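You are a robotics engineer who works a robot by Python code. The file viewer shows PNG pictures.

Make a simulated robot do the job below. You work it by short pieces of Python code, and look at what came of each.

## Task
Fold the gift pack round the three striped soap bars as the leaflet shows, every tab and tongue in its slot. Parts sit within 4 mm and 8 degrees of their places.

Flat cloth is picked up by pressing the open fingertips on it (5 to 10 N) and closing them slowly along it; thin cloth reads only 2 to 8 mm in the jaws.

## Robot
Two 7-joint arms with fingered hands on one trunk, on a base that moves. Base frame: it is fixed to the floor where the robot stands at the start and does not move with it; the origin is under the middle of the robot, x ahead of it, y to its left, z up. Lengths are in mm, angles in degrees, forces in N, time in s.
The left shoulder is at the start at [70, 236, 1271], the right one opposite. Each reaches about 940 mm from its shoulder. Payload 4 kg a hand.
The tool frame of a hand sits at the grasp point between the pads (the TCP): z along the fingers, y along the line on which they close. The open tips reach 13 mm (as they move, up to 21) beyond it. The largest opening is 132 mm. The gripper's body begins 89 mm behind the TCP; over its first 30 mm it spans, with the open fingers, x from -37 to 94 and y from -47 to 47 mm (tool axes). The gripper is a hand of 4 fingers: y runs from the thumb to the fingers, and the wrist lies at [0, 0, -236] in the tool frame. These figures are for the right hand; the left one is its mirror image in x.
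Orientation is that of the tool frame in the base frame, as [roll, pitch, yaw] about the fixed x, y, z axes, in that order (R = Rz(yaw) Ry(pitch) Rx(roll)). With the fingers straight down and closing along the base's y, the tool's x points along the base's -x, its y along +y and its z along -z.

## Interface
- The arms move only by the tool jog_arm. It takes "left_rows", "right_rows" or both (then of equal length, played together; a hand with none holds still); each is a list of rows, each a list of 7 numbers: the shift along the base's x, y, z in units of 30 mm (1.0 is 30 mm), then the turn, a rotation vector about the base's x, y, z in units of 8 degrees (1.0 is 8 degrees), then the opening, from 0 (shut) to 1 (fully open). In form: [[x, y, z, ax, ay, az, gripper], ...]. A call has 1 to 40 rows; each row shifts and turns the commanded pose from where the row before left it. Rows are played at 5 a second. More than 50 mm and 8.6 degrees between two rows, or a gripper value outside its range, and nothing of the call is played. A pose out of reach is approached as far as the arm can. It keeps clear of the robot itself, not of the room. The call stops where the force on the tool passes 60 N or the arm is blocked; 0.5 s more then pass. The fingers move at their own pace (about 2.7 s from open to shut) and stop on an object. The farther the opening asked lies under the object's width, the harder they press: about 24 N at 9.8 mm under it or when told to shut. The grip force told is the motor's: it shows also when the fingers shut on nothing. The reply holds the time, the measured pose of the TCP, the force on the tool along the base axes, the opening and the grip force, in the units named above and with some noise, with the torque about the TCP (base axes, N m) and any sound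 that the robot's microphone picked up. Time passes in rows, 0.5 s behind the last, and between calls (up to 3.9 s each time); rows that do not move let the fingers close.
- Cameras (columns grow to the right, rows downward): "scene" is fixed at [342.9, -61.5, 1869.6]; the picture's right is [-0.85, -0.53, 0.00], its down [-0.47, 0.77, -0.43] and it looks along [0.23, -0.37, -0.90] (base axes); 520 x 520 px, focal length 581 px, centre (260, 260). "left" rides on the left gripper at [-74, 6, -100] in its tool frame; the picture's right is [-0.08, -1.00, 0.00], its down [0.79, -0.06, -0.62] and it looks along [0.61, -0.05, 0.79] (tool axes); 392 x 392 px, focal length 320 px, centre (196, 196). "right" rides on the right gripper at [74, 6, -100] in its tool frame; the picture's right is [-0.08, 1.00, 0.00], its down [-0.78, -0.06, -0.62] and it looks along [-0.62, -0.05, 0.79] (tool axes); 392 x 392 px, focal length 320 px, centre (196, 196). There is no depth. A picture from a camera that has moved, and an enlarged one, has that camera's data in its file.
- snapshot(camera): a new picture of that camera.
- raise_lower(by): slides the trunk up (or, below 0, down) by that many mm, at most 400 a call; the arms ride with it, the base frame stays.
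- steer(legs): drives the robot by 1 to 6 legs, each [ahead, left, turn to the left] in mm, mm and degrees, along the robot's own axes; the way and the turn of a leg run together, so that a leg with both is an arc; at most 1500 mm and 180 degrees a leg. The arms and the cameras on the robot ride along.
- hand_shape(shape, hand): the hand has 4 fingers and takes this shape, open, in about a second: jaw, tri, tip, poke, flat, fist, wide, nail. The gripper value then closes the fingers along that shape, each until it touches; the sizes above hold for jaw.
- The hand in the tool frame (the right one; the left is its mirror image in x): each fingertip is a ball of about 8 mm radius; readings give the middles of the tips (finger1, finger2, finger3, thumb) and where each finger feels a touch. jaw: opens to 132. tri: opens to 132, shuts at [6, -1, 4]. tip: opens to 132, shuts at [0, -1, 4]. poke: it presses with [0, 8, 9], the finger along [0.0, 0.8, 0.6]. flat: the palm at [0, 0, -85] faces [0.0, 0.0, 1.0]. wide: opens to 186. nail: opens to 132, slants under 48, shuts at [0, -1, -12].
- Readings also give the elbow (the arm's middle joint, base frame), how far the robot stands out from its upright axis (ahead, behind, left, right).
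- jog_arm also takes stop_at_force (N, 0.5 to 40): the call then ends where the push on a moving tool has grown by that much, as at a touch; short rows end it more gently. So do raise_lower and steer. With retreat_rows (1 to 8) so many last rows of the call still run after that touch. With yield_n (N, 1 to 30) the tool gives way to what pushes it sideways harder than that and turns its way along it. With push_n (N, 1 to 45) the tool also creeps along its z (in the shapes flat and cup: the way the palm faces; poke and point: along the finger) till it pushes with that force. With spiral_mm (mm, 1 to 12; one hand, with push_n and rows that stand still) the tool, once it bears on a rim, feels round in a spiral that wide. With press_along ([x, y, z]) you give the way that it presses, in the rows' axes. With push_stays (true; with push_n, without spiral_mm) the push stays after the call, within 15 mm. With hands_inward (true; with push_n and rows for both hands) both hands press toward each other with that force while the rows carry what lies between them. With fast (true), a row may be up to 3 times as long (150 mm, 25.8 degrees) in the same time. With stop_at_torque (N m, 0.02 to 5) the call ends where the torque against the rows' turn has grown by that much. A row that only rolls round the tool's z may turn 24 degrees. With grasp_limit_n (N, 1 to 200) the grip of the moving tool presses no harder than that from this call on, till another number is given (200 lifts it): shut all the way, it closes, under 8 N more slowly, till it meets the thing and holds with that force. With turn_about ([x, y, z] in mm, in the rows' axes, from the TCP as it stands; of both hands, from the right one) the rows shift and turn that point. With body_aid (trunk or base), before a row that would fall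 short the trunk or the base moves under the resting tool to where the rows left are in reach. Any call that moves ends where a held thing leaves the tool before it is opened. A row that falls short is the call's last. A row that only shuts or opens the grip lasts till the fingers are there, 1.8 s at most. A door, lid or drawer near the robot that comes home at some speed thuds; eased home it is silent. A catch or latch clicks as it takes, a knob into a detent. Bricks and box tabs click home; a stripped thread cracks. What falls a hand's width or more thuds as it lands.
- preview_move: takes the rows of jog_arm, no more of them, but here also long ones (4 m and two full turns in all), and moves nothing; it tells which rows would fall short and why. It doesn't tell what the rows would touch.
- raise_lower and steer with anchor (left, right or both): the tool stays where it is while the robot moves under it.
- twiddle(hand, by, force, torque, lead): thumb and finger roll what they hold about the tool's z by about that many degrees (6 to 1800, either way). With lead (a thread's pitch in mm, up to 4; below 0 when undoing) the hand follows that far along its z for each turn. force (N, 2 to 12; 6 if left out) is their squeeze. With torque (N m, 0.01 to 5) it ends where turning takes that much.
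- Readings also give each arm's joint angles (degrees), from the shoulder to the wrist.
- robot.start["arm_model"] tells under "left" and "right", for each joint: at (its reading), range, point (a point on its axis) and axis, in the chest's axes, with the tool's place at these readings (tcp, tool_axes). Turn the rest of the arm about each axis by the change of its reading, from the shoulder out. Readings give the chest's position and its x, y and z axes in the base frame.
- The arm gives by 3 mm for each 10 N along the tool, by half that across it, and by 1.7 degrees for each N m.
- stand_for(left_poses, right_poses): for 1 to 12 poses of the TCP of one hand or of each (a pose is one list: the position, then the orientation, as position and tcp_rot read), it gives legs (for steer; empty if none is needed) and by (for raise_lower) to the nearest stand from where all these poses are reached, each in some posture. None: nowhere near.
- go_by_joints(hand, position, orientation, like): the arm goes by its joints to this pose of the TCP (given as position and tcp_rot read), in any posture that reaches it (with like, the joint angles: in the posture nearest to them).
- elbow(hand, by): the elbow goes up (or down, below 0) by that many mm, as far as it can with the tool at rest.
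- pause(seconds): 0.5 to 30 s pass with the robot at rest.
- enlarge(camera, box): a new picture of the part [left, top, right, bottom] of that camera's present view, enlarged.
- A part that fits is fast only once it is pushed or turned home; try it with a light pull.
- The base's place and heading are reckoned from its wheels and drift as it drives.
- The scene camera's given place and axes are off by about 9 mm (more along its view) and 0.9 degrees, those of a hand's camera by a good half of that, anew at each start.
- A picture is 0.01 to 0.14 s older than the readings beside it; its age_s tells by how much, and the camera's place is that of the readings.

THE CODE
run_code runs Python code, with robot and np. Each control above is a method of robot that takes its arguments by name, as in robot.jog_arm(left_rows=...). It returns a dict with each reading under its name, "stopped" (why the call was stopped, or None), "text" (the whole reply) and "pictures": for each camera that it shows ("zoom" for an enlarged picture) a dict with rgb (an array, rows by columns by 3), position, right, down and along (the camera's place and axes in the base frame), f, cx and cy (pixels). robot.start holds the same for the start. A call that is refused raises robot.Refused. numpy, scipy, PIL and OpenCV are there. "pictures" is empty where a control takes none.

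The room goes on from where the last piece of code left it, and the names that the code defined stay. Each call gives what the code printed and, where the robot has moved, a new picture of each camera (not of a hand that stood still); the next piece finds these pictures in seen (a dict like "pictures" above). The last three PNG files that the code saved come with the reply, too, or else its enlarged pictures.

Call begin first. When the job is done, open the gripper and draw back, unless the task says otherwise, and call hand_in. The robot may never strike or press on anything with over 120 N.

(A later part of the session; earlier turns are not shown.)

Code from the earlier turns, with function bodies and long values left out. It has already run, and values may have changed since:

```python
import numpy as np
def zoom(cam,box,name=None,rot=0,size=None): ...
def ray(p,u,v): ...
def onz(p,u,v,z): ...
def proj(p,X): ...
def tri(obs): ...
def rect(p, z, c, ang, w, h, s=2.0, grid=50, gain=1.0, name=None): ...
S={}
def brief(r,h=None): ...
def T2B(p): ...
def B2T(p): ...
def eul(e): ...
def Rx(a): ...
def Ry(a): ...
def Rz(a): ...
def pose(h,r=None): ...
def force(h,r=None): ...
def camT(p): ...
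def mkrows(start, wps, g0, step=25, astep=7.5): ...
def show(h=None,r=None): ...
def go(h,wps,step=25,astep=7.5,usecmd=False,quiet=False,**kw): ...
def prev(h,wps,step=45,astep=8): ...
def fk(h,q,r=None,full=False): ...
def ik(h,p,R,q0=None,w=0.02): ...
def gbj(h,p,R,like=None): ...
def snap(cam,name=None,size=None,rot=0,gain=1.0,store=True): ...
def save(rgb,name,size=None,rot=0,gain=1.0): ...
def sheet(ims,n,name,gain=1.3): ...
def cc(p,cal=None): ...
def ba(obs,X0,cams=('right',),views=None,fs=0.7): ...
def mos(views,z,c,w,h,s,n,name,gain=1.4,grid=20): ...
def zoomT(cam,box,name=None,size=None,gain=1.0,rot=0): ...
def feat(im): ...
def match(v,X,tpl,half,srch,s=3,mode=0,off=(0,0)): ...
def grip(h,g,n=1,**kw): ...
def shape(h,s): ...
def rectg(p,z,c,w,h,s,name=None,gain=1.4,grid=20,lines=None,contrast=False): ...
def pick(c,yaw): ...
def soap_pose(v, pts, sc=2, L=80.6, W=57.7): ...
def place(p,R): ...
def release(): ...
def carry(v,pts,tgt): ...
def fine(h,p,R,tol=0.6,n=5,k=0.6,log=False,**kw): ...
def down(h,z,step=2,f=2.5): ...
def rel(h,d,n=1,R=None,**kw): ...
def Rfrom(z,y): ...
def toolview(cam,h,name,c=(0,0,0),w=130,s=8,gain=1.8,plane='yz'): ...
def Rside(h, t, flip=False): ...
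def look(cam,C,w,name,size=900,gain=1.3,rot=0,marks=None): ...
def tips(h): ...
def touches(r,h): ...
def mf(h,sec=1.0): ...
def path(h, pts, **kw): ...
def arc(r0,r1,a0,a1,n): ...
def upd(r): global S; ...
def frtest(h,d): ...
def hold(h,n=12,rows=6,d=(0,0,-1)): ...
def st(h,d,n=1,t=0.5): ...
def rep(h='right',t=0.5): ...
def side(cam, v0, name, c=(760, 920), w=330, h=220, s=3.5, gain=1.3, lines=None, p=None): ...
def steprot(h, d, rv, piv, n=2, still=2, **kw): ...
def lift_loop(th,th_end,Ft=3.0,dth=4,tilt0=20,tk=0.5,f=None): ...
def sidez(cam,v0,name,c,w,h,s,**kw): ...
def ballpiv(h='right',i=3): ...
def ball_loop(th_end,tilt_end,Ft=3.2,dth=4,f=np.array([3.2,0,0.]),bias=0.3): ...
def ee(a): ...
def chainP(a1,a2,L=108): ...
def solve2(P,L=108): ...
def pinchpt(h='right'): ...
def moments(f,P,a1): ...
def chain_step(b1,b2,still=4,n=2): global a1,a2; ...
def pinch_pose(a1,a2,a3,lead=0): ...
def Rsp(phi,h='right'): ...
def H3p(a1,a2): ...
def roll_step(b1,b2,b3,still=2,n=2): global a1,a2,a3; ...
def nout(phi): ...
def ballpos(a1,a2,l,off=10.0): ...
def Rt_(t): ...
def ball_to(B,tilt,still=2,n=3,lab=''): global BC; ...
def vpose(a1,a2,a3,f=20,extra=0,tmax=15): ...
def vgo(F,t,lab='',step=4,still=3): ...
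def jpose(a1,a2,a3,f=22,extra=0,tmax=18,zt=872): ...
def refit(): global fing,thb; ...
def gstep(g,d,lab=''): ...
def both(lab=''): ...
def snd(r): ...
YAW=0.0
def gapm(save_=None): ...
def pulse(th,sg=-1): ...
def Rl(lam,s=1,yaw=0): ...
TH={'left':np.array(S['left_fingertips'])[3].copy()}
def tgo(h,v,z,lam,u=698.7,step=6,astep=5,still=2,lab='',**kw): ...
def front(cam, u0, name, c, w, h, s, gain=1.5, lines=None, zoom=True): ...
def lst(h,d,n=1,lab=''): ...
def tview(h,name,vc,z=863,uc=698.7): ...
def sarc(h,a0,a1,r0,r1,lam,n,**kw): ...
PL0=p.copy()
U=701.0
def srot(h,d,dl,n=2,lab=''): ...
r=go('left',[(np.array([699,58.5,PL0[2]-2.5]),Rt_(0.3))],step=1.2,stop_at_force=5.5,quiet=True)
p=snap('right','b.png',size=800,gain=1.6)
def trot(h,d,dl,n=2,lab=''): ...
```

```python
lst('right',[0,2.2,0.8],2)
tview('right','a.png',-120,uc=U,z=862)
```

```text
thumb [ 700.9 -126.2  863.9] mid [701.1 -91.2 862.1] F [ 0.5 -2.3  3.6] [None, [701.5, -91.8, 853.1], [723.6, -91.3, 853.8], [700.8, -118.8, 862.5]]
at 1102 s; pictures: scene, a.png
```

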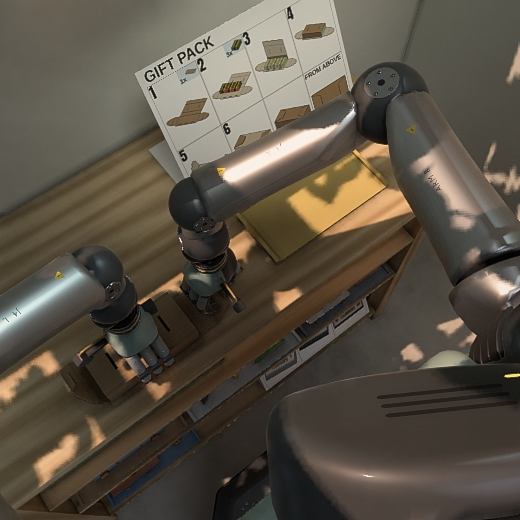

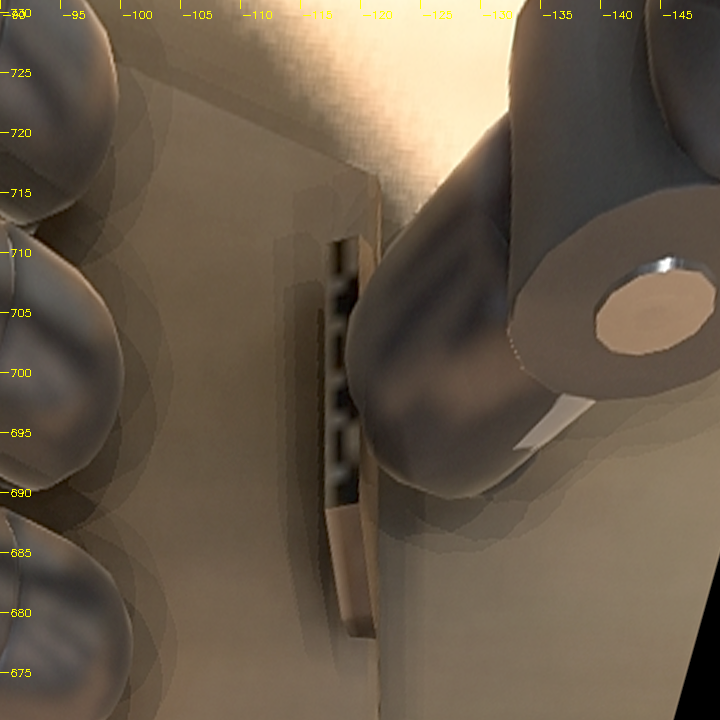

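```python
lst('right',[0,1.5,0.3],1)
tview('right','a.png',-120,uc=U,z=862)
upd(robot.pause(seconds=1))
lst('right',[0,-10,3],3)
tview('right','b.png',-122,uc=U,z=864)
```

```text
thumb [ 701.9 -125.4  865.4] mid [701.7 -91.3 862.1] F [ 0.9 -2.5  2.5] [[677.4, -92.5, 852.7], [700.7, -92.1, 853.0], [725.4, -92.6, 853.6], [702.5, -118.0, 862.1]] 
 thumb [ 701.3 -132.7  866.6] mid [700.6 -97.2 865.4] F [-0.2 -0.  -0.1] None
at 1106 s; pictures: scene, right, a.png, b.png
```

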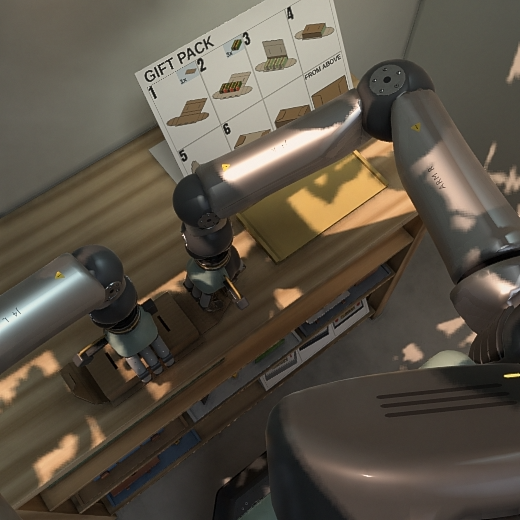

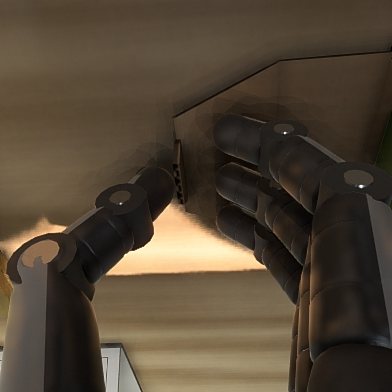

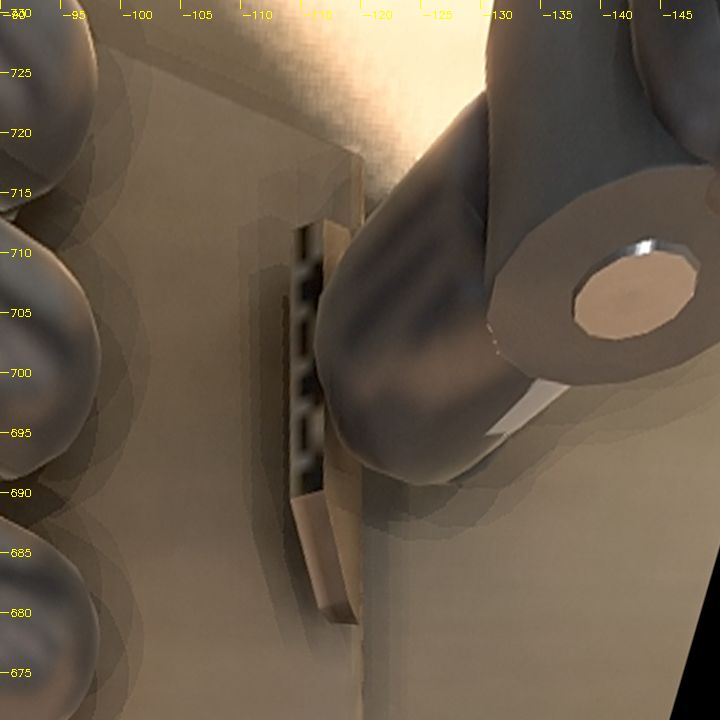

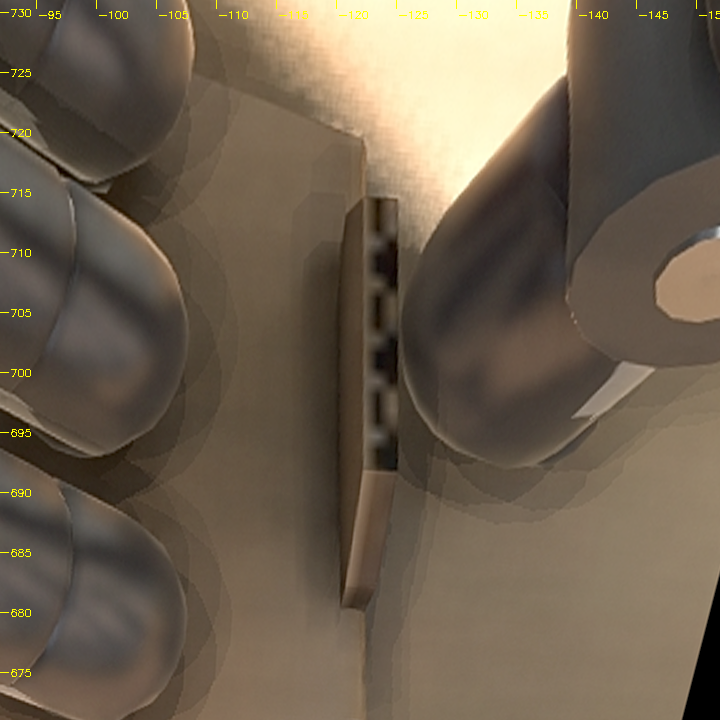

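```python
lst('right',[0,-2,6],2)
grip('right',0.18,1);upd(robot.pause(seconds=1.5));TH['right']=np.array(S['right_fingertips'])[3].copy();print(S['right_fingertips'])
tgo('right',-138,868.5,45,u=U,astep=6)
r=go('left',[(np.array([699,58.5,PL0[2]+28]),Rt_(0.3)),(None,None,None,2)],step=5,quiet=True);print(r['stopped'],snd(r));both()
p=snap('right','a.png',size=700,gain=1.6)
tgo('right',-111,866.5,45,u=U,step=6,stop_at_force=4)
p=snap('right','b.png',size=700,gain=1.6)
```

```text
thumb [ 703.5 -136.6  872.8] mid [ 702.8 -101.1  871.6] F [-0.3  0.2  0.2] None 
[[22.8, 20.0, 4.5], [0.6, 19.1, 5.2], [-22.2, 20.0, 4.1], [-1.0, -20.8, 4.1]]
 thumb [ 700.4 -140.6  868. ] mid [ 698.8 -111.5  895.4] F [-0.2  0.   0.1] None   
None []
 L [647.6  83.9 895. ] [ 0.1  0.2 -3.7] [[653.4, 83.7, 895.2], [654.1, 60.8, 895.1], [653.7, 38.0, 894.9], [748.4, 61.2, 917.2]] 
   R [[698.7, -111.5, 895.0], [700.3, -140.6, 867.8]] [-0.1 -0.4  0.3] None 
 thumb [ 702.5 -109.9  866.9] mid [700.8 -80.9 894.4] F [-0.1 -0.2 -0. ] None
at 1117 s; pictures: scene, right, left, a.png, b.png
```

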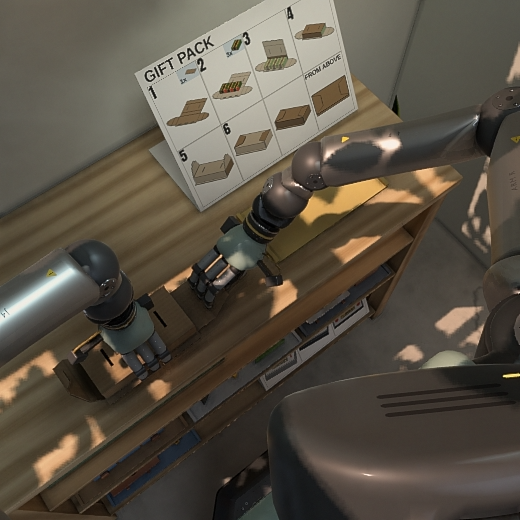

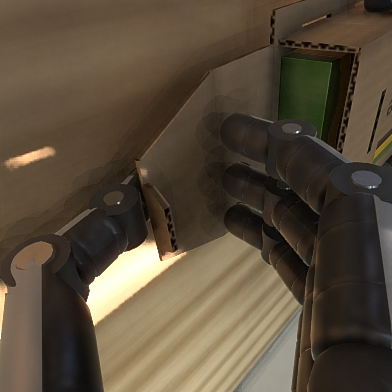

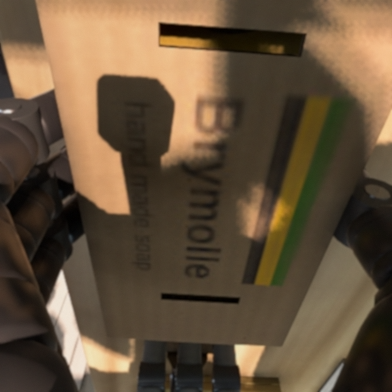

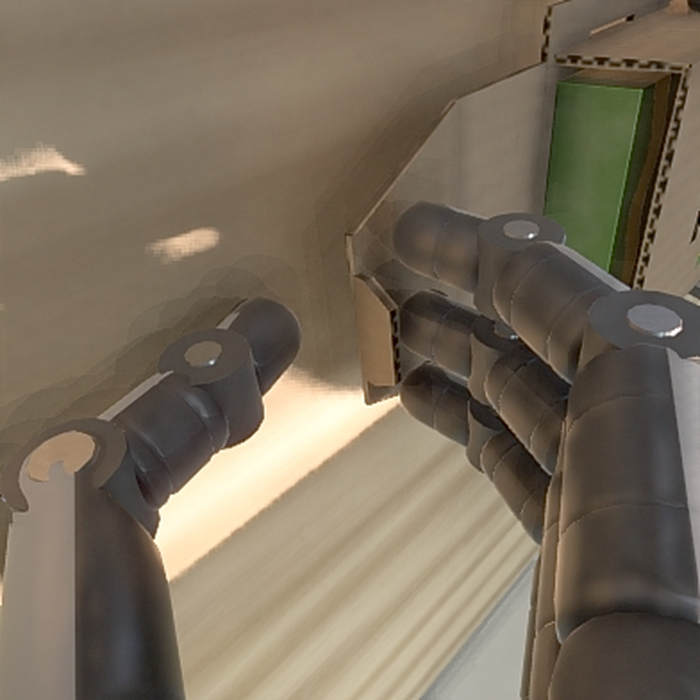

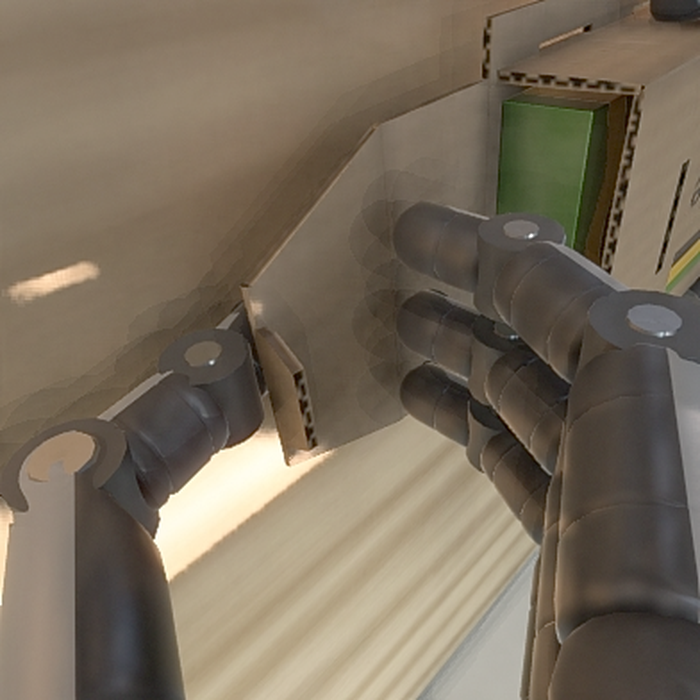

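```python
r=go('left',[(np.array([699,58.5,PL0[2]+7]),Rt_(0.3)),(None,None,None,1)],step=5,quiet=True);print(r['stopped'],snd(r))
r=go('left',[(np.array([699,58.5,PL0[2]-2.5]),Rt_(0.3))],step=1.2,stop_at_force=5.5,quiet=True);print(r['stopped'],snd(r),pose('left')[0].round(1))
both()
r=grip('left',0.86,1,grasp_limit_n=200);upd(robot.pause(seconds=0.5));print(snd(r))
p,R=pose('left')
r=go('left',[(np.array([p[0],91,874.5]),Rt_(0.3)),(None,None,None,2)],step=8,quiet=True,stop_at_force=4);print(r['stopped'])
r=grip('left',0.5,9,grasp_limit_n=5);r=grip('left',0.5,3,grasp_limit_n=12);both()
z=zoomT('scene',[40,240,270,470]);rectg(z,853,(698,58),440,180,2.6,'b.png')
p=look('right',(670,-50,856),100,'tmp.jpg');rectg(p,853,(670,-50),70,70,10,'a.png',grid=10)
```

```text
None []
stopped in row 8 (left hand): the force on the tool changed by as much as was asked; the commanded pose now lies on the row's line, as far along as the tool got [] [700.2  58.3 873.5]
 L [649.1  81.4 868.9] [ 0.1  0.8 -1.1] [[654.7, 81.1, 868.9], [654.8, 58.7, 869.2], [654.6, 34.7, 868.8], [749.8, 58.4, 889.7]] 
   R [[700.7, -81.1, 894.1], [701.7, -110.7, 865.8]] [-0.2 -0.8 -0.7] [None, None, None, [702.3, -109.5, 875.7]] 
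[]
None
 L [649.9 113.7 870.8] [0.1 0.5 0.3] [[656.1, 112.6, 870.8], [655.9, 89.7, 870.0], [655.8, 67.1, 870.8], [748.8, 89.6, 890.2]] 
   R [[700.8, -81.0, 894.0], [701.1, -109.6, 866.6]] [-0.  -0.3 -0.8] [None, None, None, [701.6, -106.3, 874.3]]
at 1130 s; pictures: scene, left, b.png, a.png
```

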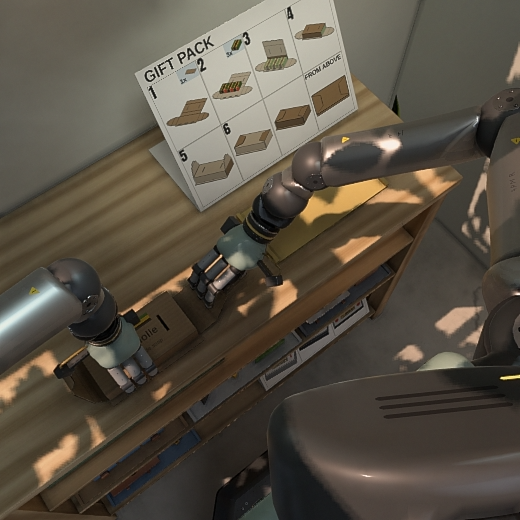

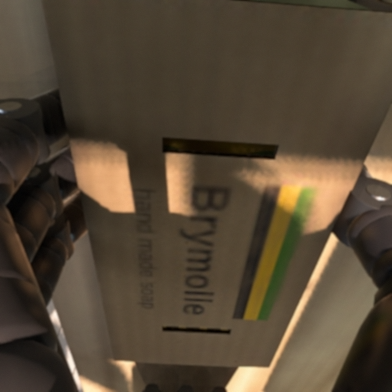

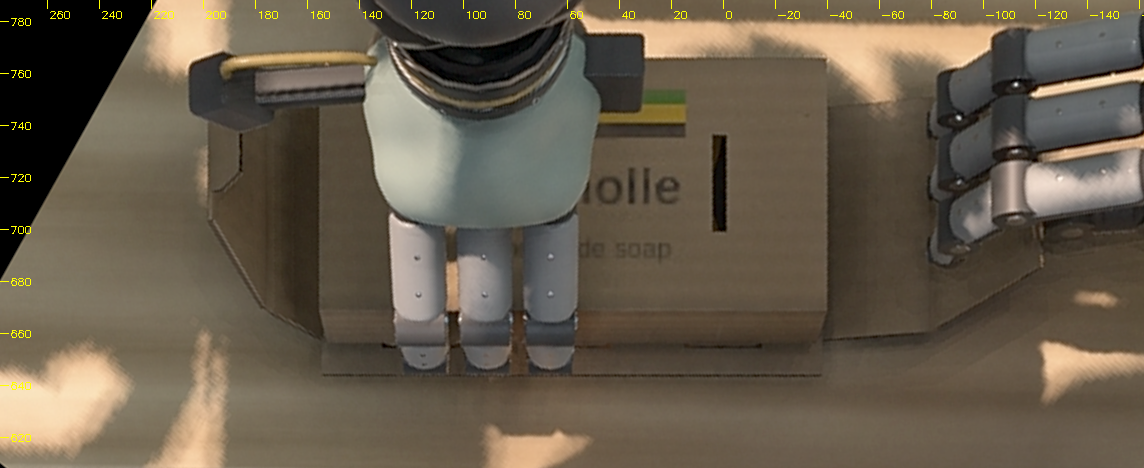

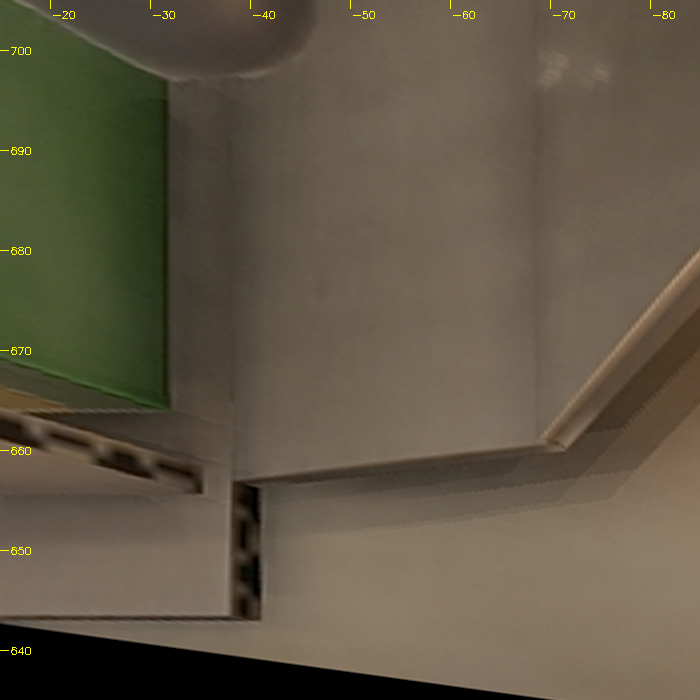

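```python
UC=701.6;VC=58.1
sarc('right',12,45,73,73.5,45,8)
sarc('right',45,80,73.5,73.5,45,8)
sarc('right',80,92,73.5,73.5,45,4)
snap('right','a.png',size=800,gain=1.6)
look('left',(701,-10,905),110,'b.png',size=800,rot=180,gain=1.6)
```

```text
45 thumb [701.1 -91.1 903.3] F [ 0.4 -0.8 -1.7] [None, None, None, [702.1, -83.8, 907.3]]   
80 thumb [700.2 -52.  925. ] F [-0.  -1.  -0.4] [None, None, None, [700.9, -42.4, 923.9]]   
92 thumb [700.8 -37.8 925.9] F [-0.4 -1.7 -0.1] [None, None, None, [700.3, -29.6, 923.0]]
at 1136 s; pictures: scene, right, a.png, b.png
```

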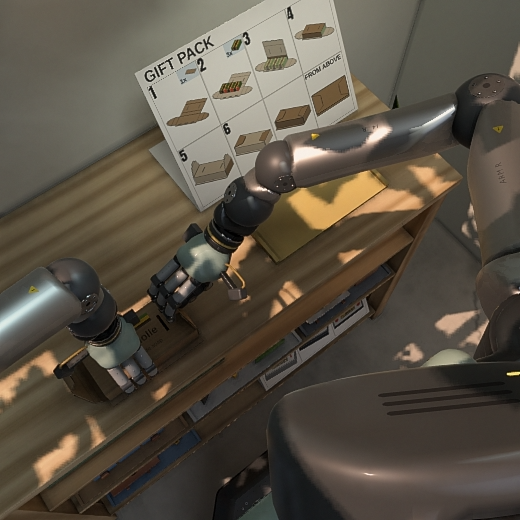

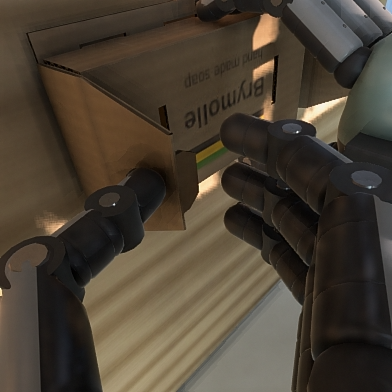

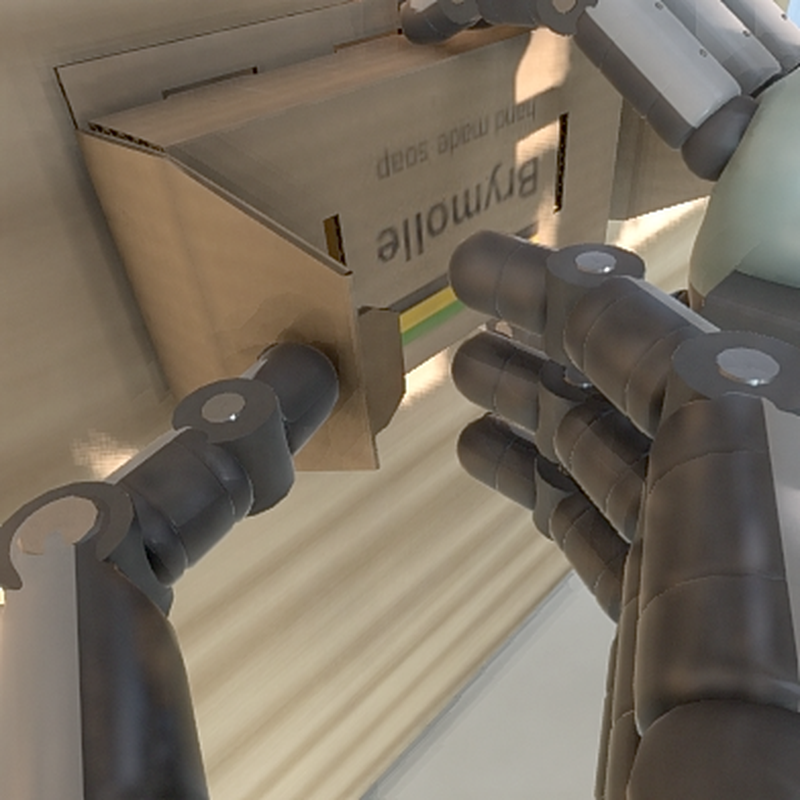

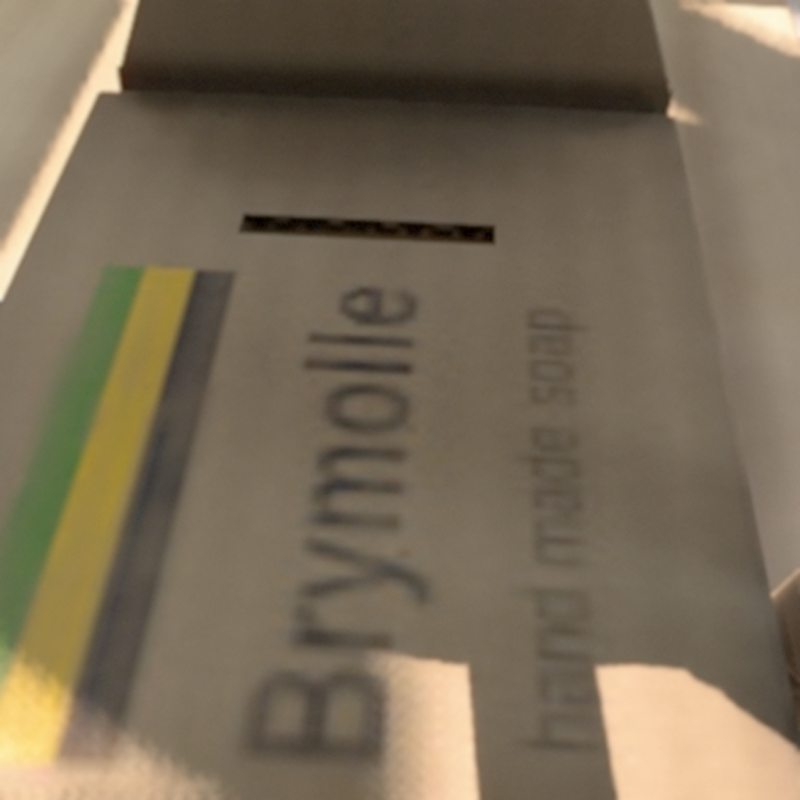

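```python
def fpos(eps,Bx,d0=31.5,e0=74):
    d=d0-(e0-eps)*0.14;a=np.radians(eps)
    return Bx+d*np.cos(a)-9.5*np.sin(a),893+d*np.sin(a)+9.5*np.cos(a)
def fgo(h,lst_,lam=45,d0=31.5,e0=74,**kw):
    s=1 if h=='left' else -1;R=Rl(lam,s,YAW);w=[]
    for e,Bx in lst_:
        x,z=fpos(e,Bx,d0,e0);w.append((np.array([UC,VC+s*(96.3-x),z])-R@TH[h],R,None,1))
    r=go(h,w+[(None,None,None,3)],quiet=True,**kw);t=tips(h)
    print(lst_[-1],'want',round(VC+s*(96.3-x),1),round(z,1),'thumb',t[3].round(1),'F',B2T(r.get(h+'_mean force',r[h+'_force'])).round(1),touches(r,h),r['stopped'] or '','REACH' if 'reach' in r['text'] else '',snd(r) or '')
fgo('right',[(68,0.7),(62,0.7),(56,0.7),(50,0.5)])
snap('right','a.png',size=700,gain=1.6)
fgo('right',[(44,0),(38,-1),(32,-2),(26,-2.5)])
look('right',(690,-10,900),100,'b.png',size=800,gain=1.6)
look('left',(701,0,897),70,'c.png',size=800,rot=180,gain=1.6)
```

```text
(50, 0.5) want -26.9 920.7 thumb [700.9 -29.6 920.9] F [ 1.2 -4.1  3. ] [None, None, None, [698.7, -23.1, 911.2]]   
(26, -2.5) want -22.6 912.4 thumb [700.7 -22.5 915.3] F [ 0.5 -3.7  2.8] [None, None, None, [702.0, -16.8, 904.5]]
at 1139 s; pictures: scene, right, a.png, b.png, c.png
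```

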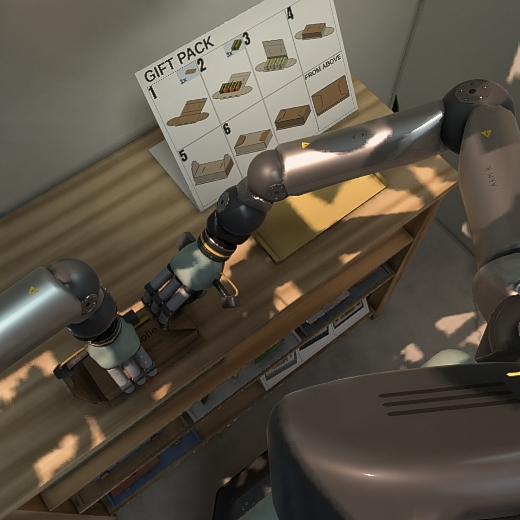

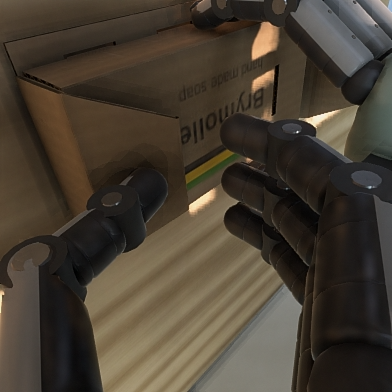

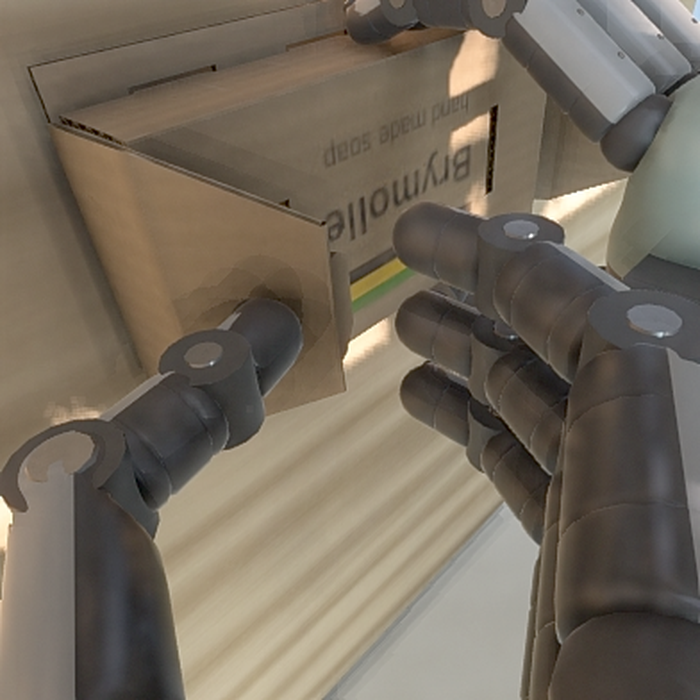

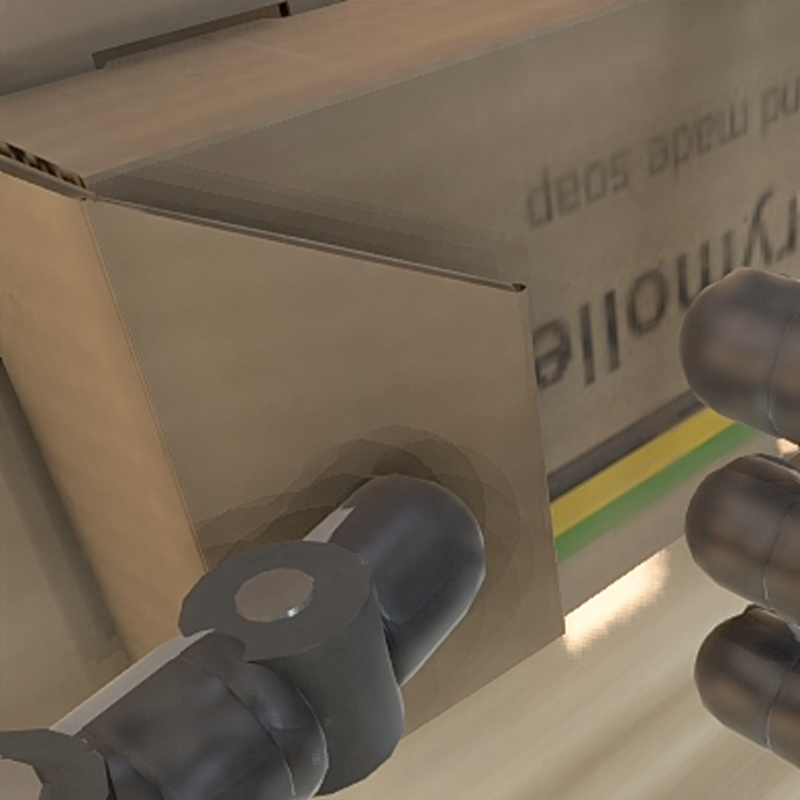

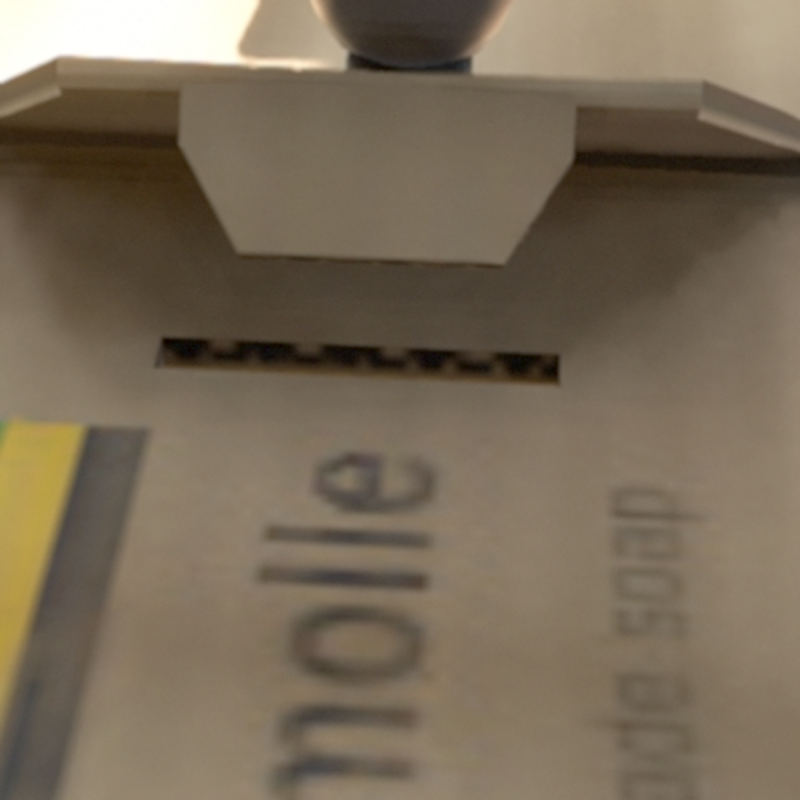

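```python
lst('right',[0,-3.0,-2.5],3)
SL=[[(VC-54.1-2.75,891),(VC-54.1+2.75,891)]]
front('right',UC-25,'a.png',(-15,900),70,40,14,gain=1.7,lines=SL)
front('right',UC-44.8,'b.png',(-30,885),50,40,14,gain=1.7)
z=look('left',(701,0,897),70,'c.png',size=800,rot=180,gain=1.6,marks=[[(UC-18,VC-54.1+d,891),(UC+18,VC-54.1+d,891)] for d in (-2.75,2.75)])
```

```text
thumb [700.  -22.5 912.9] mid [699.7   6.7 939.6] F [-0.7 -0.7  4.1] [None, None, None, [701.9, -15.9, 903.5]]
at 1141 s; pictures: scene, a.png, b.png, c.png
```

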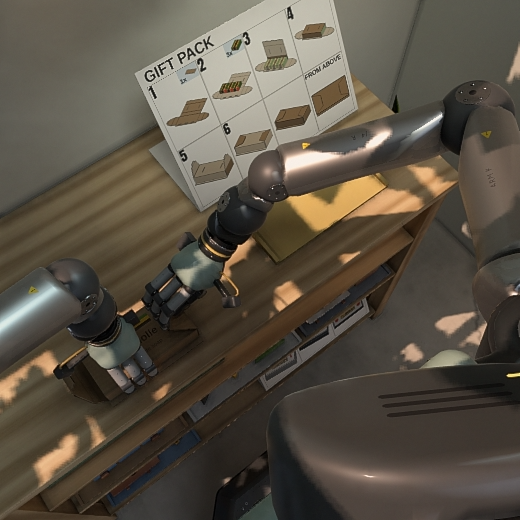

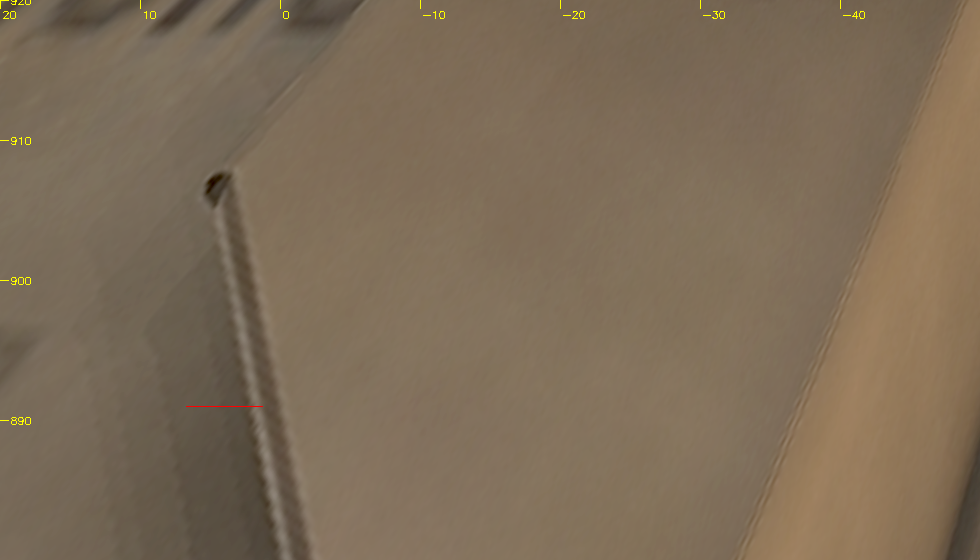

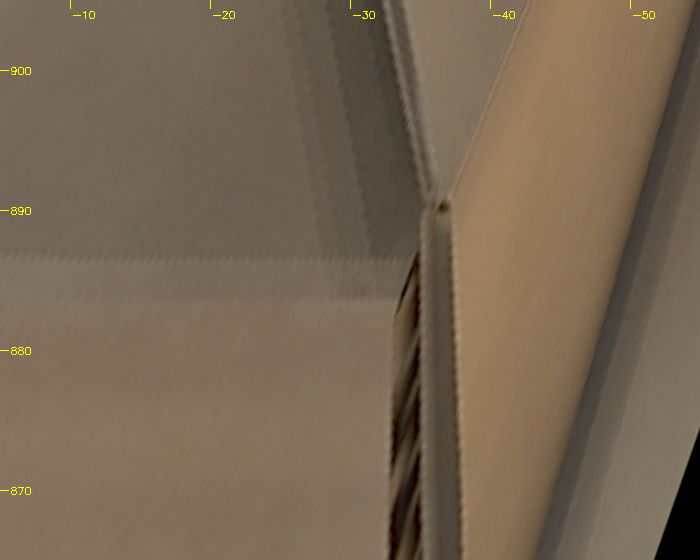

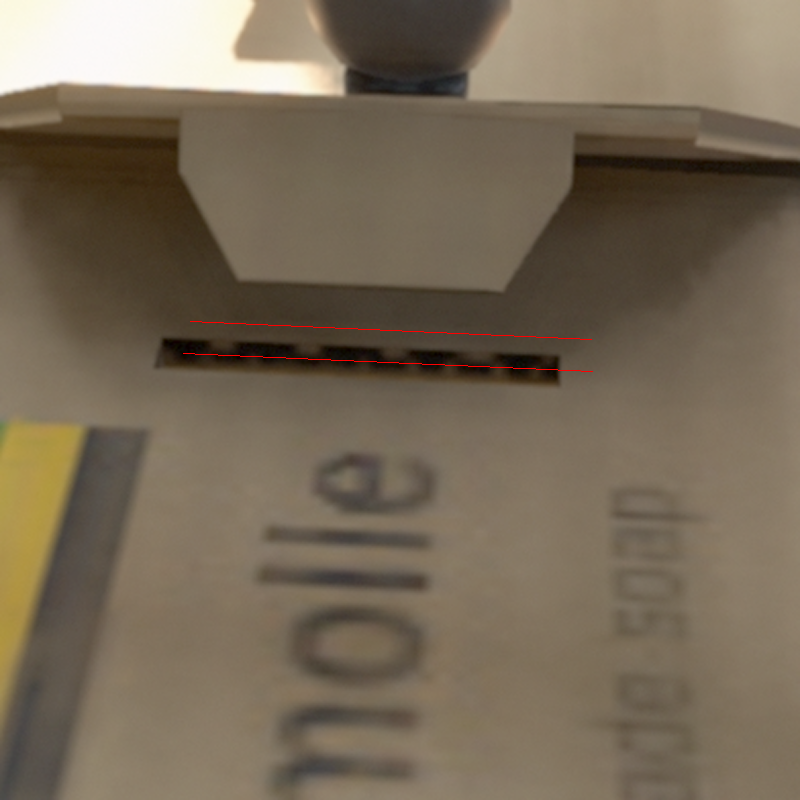

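```python
lst('right',[0,-2.5,-1.8],2)
z=look('left',(702,4,895),60,'a.png',size=700,rot=180,gain=1.6)
lst('right',[0,0,-1.8],2)
z=look('left',(702,4,895),60,'b.png',size=700,rot=180,gain=1.6)
front('right',UC-43,'c.png',(-30,885),50,40,14,gain=1.7)
```

```text
thumb [701.4 -26.2 910.6] mid [700.2   4.4 938.3] F [0.8 0.5 5.3] [None, None, None, [700.9, -19.5, 900.6]] 
 thumb [701.3 -25.1 909.6] mid [700.6   3.8 936.8] F [-0.2  0.9  5.1] [None, None, None, [701.7, -19.9, 899.9]]
at 1144 s; pictures: scene, right, a.png, b.png, c.png
```

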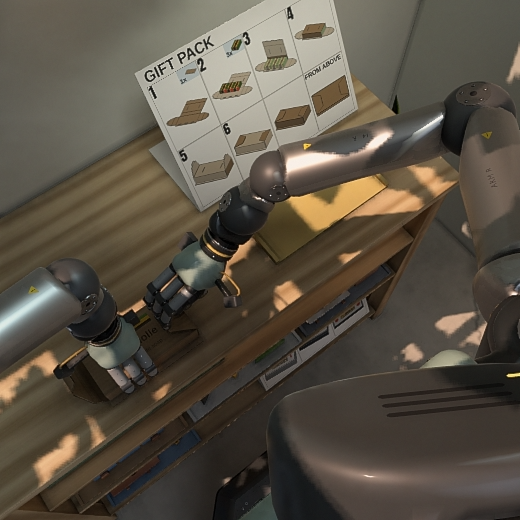

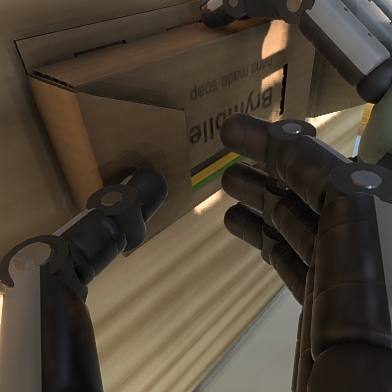

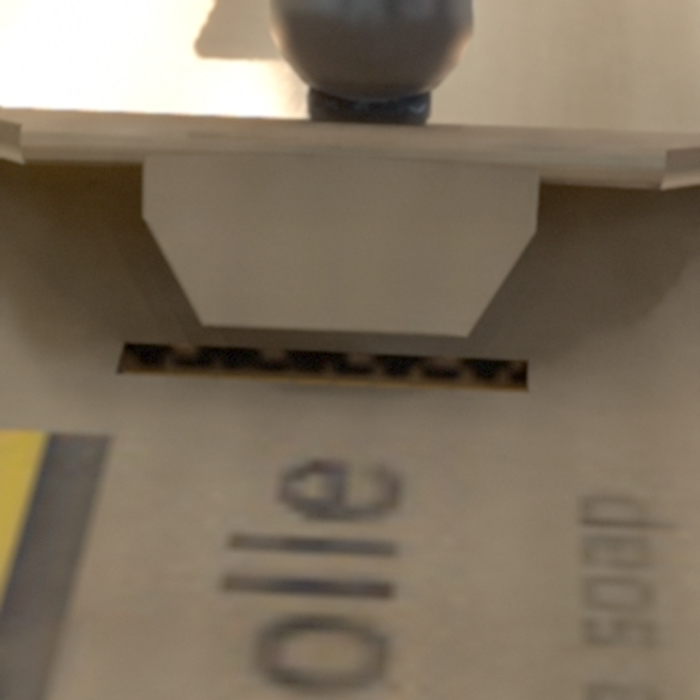

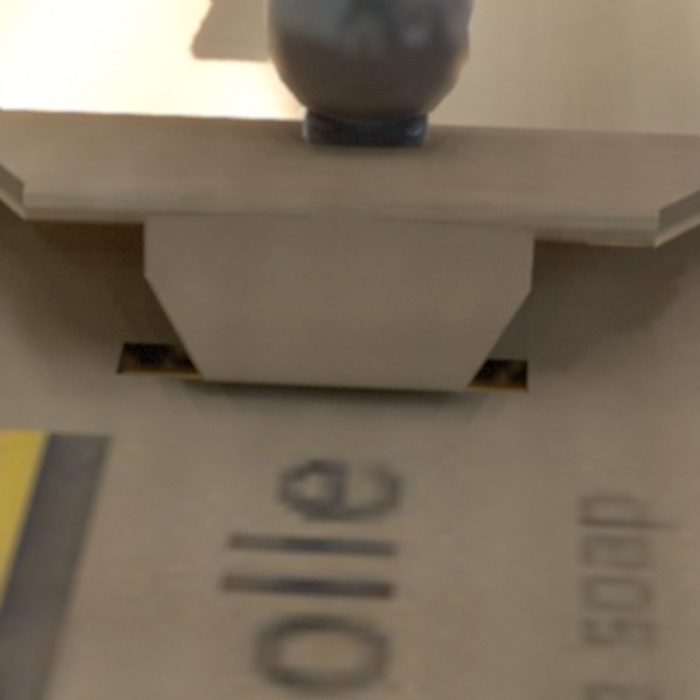

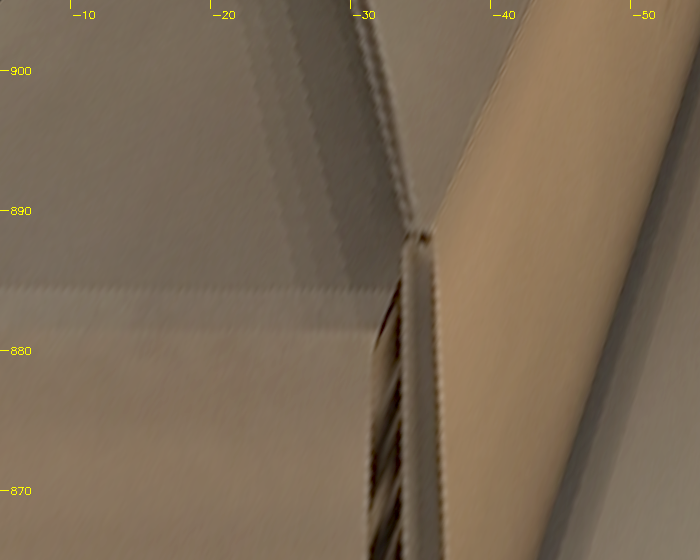

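```python
lst('right',[0,-4.0,4.0],3)
z=look('left',(702,4,895),60,'a.png',size=700,rot=180,gain=1.6)
front('right',UC-43,'b.png',(-35,885),50,40,14,gain=1.7)
```

```text
thumb [699.8 -31.8 909.3] mid [ 6.993e+02 -6.000e-01  9.378e+02] F [-0.  -0.3  3.3] [None, None, None, [700.9, -24.7, 900.1]]
at 1145 s; pictures: scene, right, a.png, b.png
```

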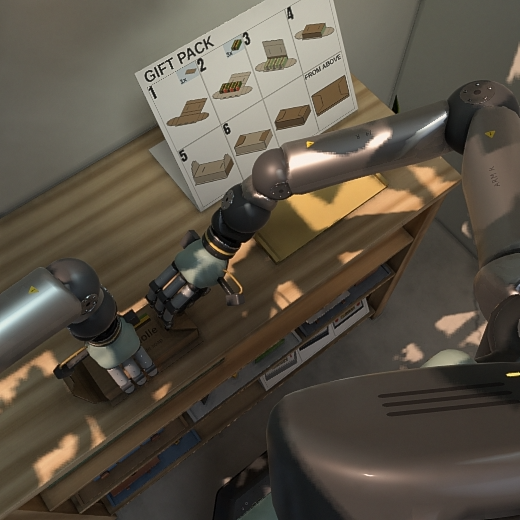

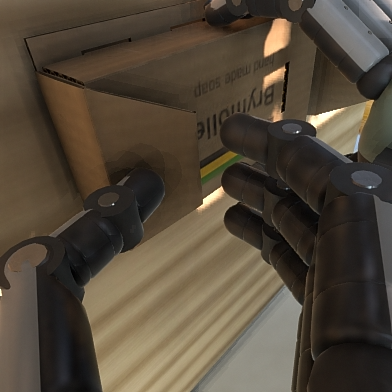

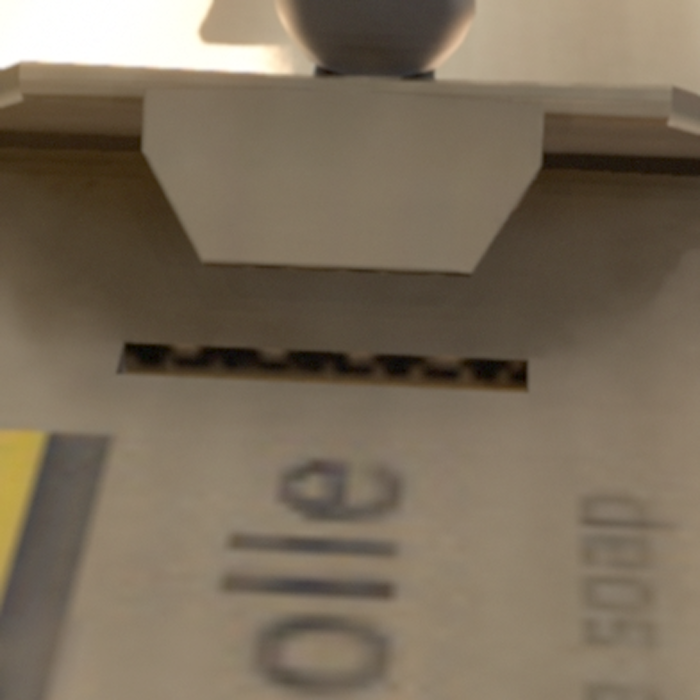

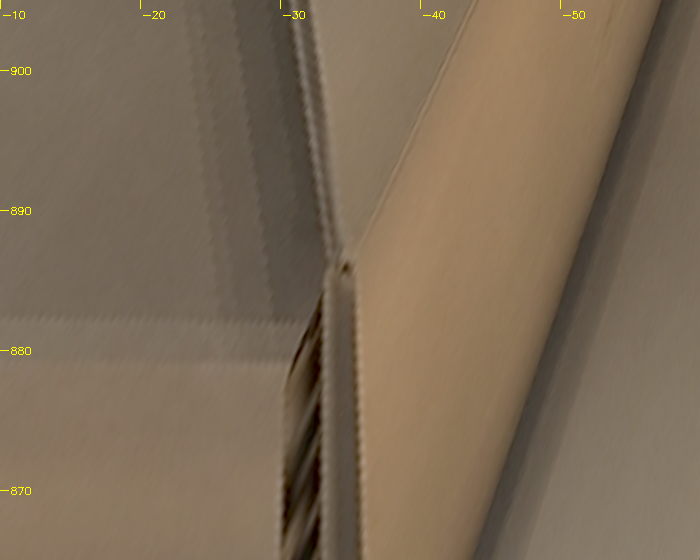

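```python
r=grip('left',0.88,1,grasp_limit_n=200);upd(robot.pause(seconds=0.5));print(snd(r))
p,R=pose('left')
r=go('left',[(np.array([p[0],120,880]),Rt_(0.3)),(None,None,None,2)],step=8,quiet=True,stop_at_force=4);print(r['stopped']);both()
def nrot(h,d,dl,n=2,lab=''):
    s=1 if h=='left' else -1;tc=touches(S,h);P=np.array(tc[3]) if tc and tc[3] else tips(h)[3]
    r,f=steprot(h,np.array(d,float),np.array([-s*dl,0,0.]),P-pose(h)[0],n=n,still=3);t=tips(h)
    print(lab,'thumb',t[3].round(1),'mid',t[1].round(1),'F',f.round(1),touches(r,h),r['stopped'] or '',snd(r) or '');return f
nrot('right',[0,1.0,0],-8,n=3)
nrot('right',[0,1.0,0],-8,n=3)
nrot('right',[0,0.5,0],-8,n=3)
z=look('left',(702,4,900),80,'a.png',size=700,rot=180,gain=1.6)
```

```text
[]
None
 L [632.9 143.6 873.7] [ 0.3 -0.3  0. ] None 
   R [[699.2, -1.0, 938.3], [699.9, -31.1, 911.1]] [ 0.5 -0.8  1.9] [None, None, None, [701.4, -25.0, 902.1]] 
 thumb [700.2 -28.6 909.8] mid [700.    4.  933.9] F [-0.1 -1.4  2.6] [None, None, None, [700.0, -24.4, 899.7]]  
 thumb [699.3 -26.4 911.9] mid [699.    9.3 931.2] F [-0.3 -1.8  2. ] [None, None, None, [701.3, -24.5, 901.0]]  
 thumb [700.2 -24.5 912.2] mid [699.2  14.4 924.9] F [ 1.1 -1.8  1.7] [None, None, None, [700.3, -22.1, 900.6]]
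at 1154 s; pictures: scene, right, left, a.png
```

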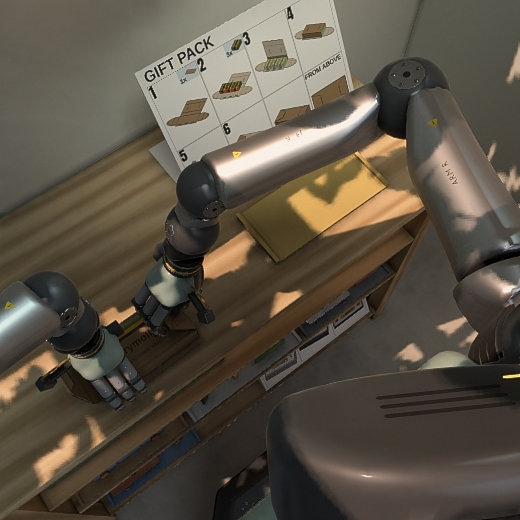

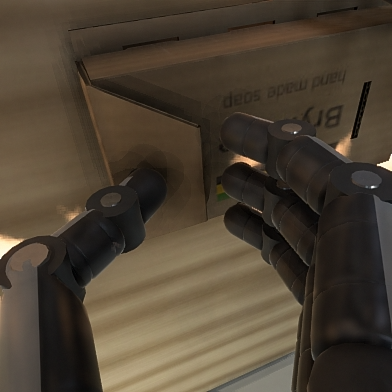

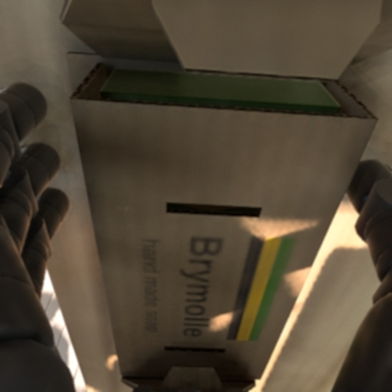

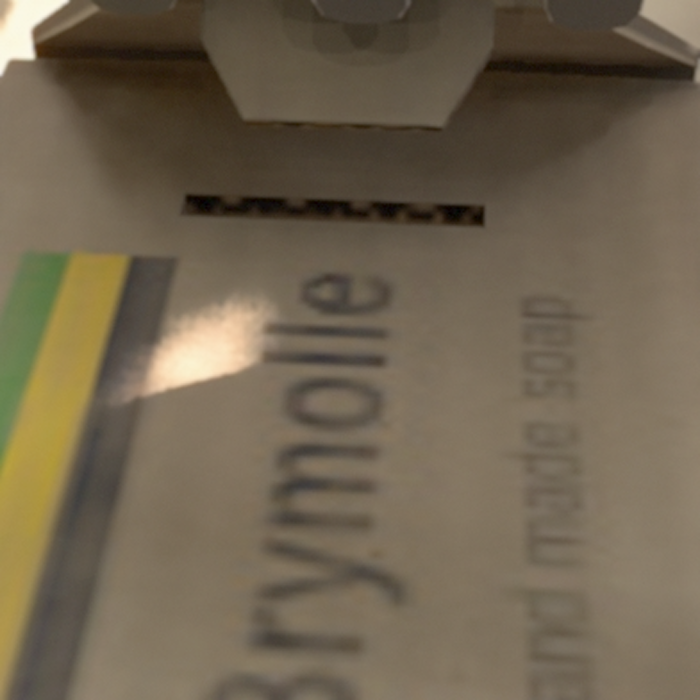

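```python
nrot('right',[0,0,0],-8,n=3)
nrot('right',[0,0,-0.5],-8,n=3)
print(np.degrees(np.arcsin(pose('right')[1][1,2])))
lst('right',[0,-1.0,-2.0],2)
z=look('left',(702,4,895),60,'a.png',size=700,rot=180,gain=1.6)
look('right',(685,-10,897),90,'b.png',size=800,gain=1.7)
```

```text
thumb [700.  -20.9 912.5] mid [698.8  17.7 920.3] F [ 0.  -1.4  2.6] [None, None, None, [700.4, -21.6, 900.7]]  
 thumb [699.1 -20.1 911.4] mid [697.6  20.  913.3] F [ 0.2 -0.4  3. ] [None, None, None, [700.3, -21.6, 900.2]]  
5.198056153949101
 thumb [699.2 -20.2 911.1] mid [697.8  19.9 912.8] F [-0.6 -0.4  4.7] [None, None, None, [699.7, -22.9, 899.9]]
at 1158 s; pictures: scene, right, a.png, b.png
```

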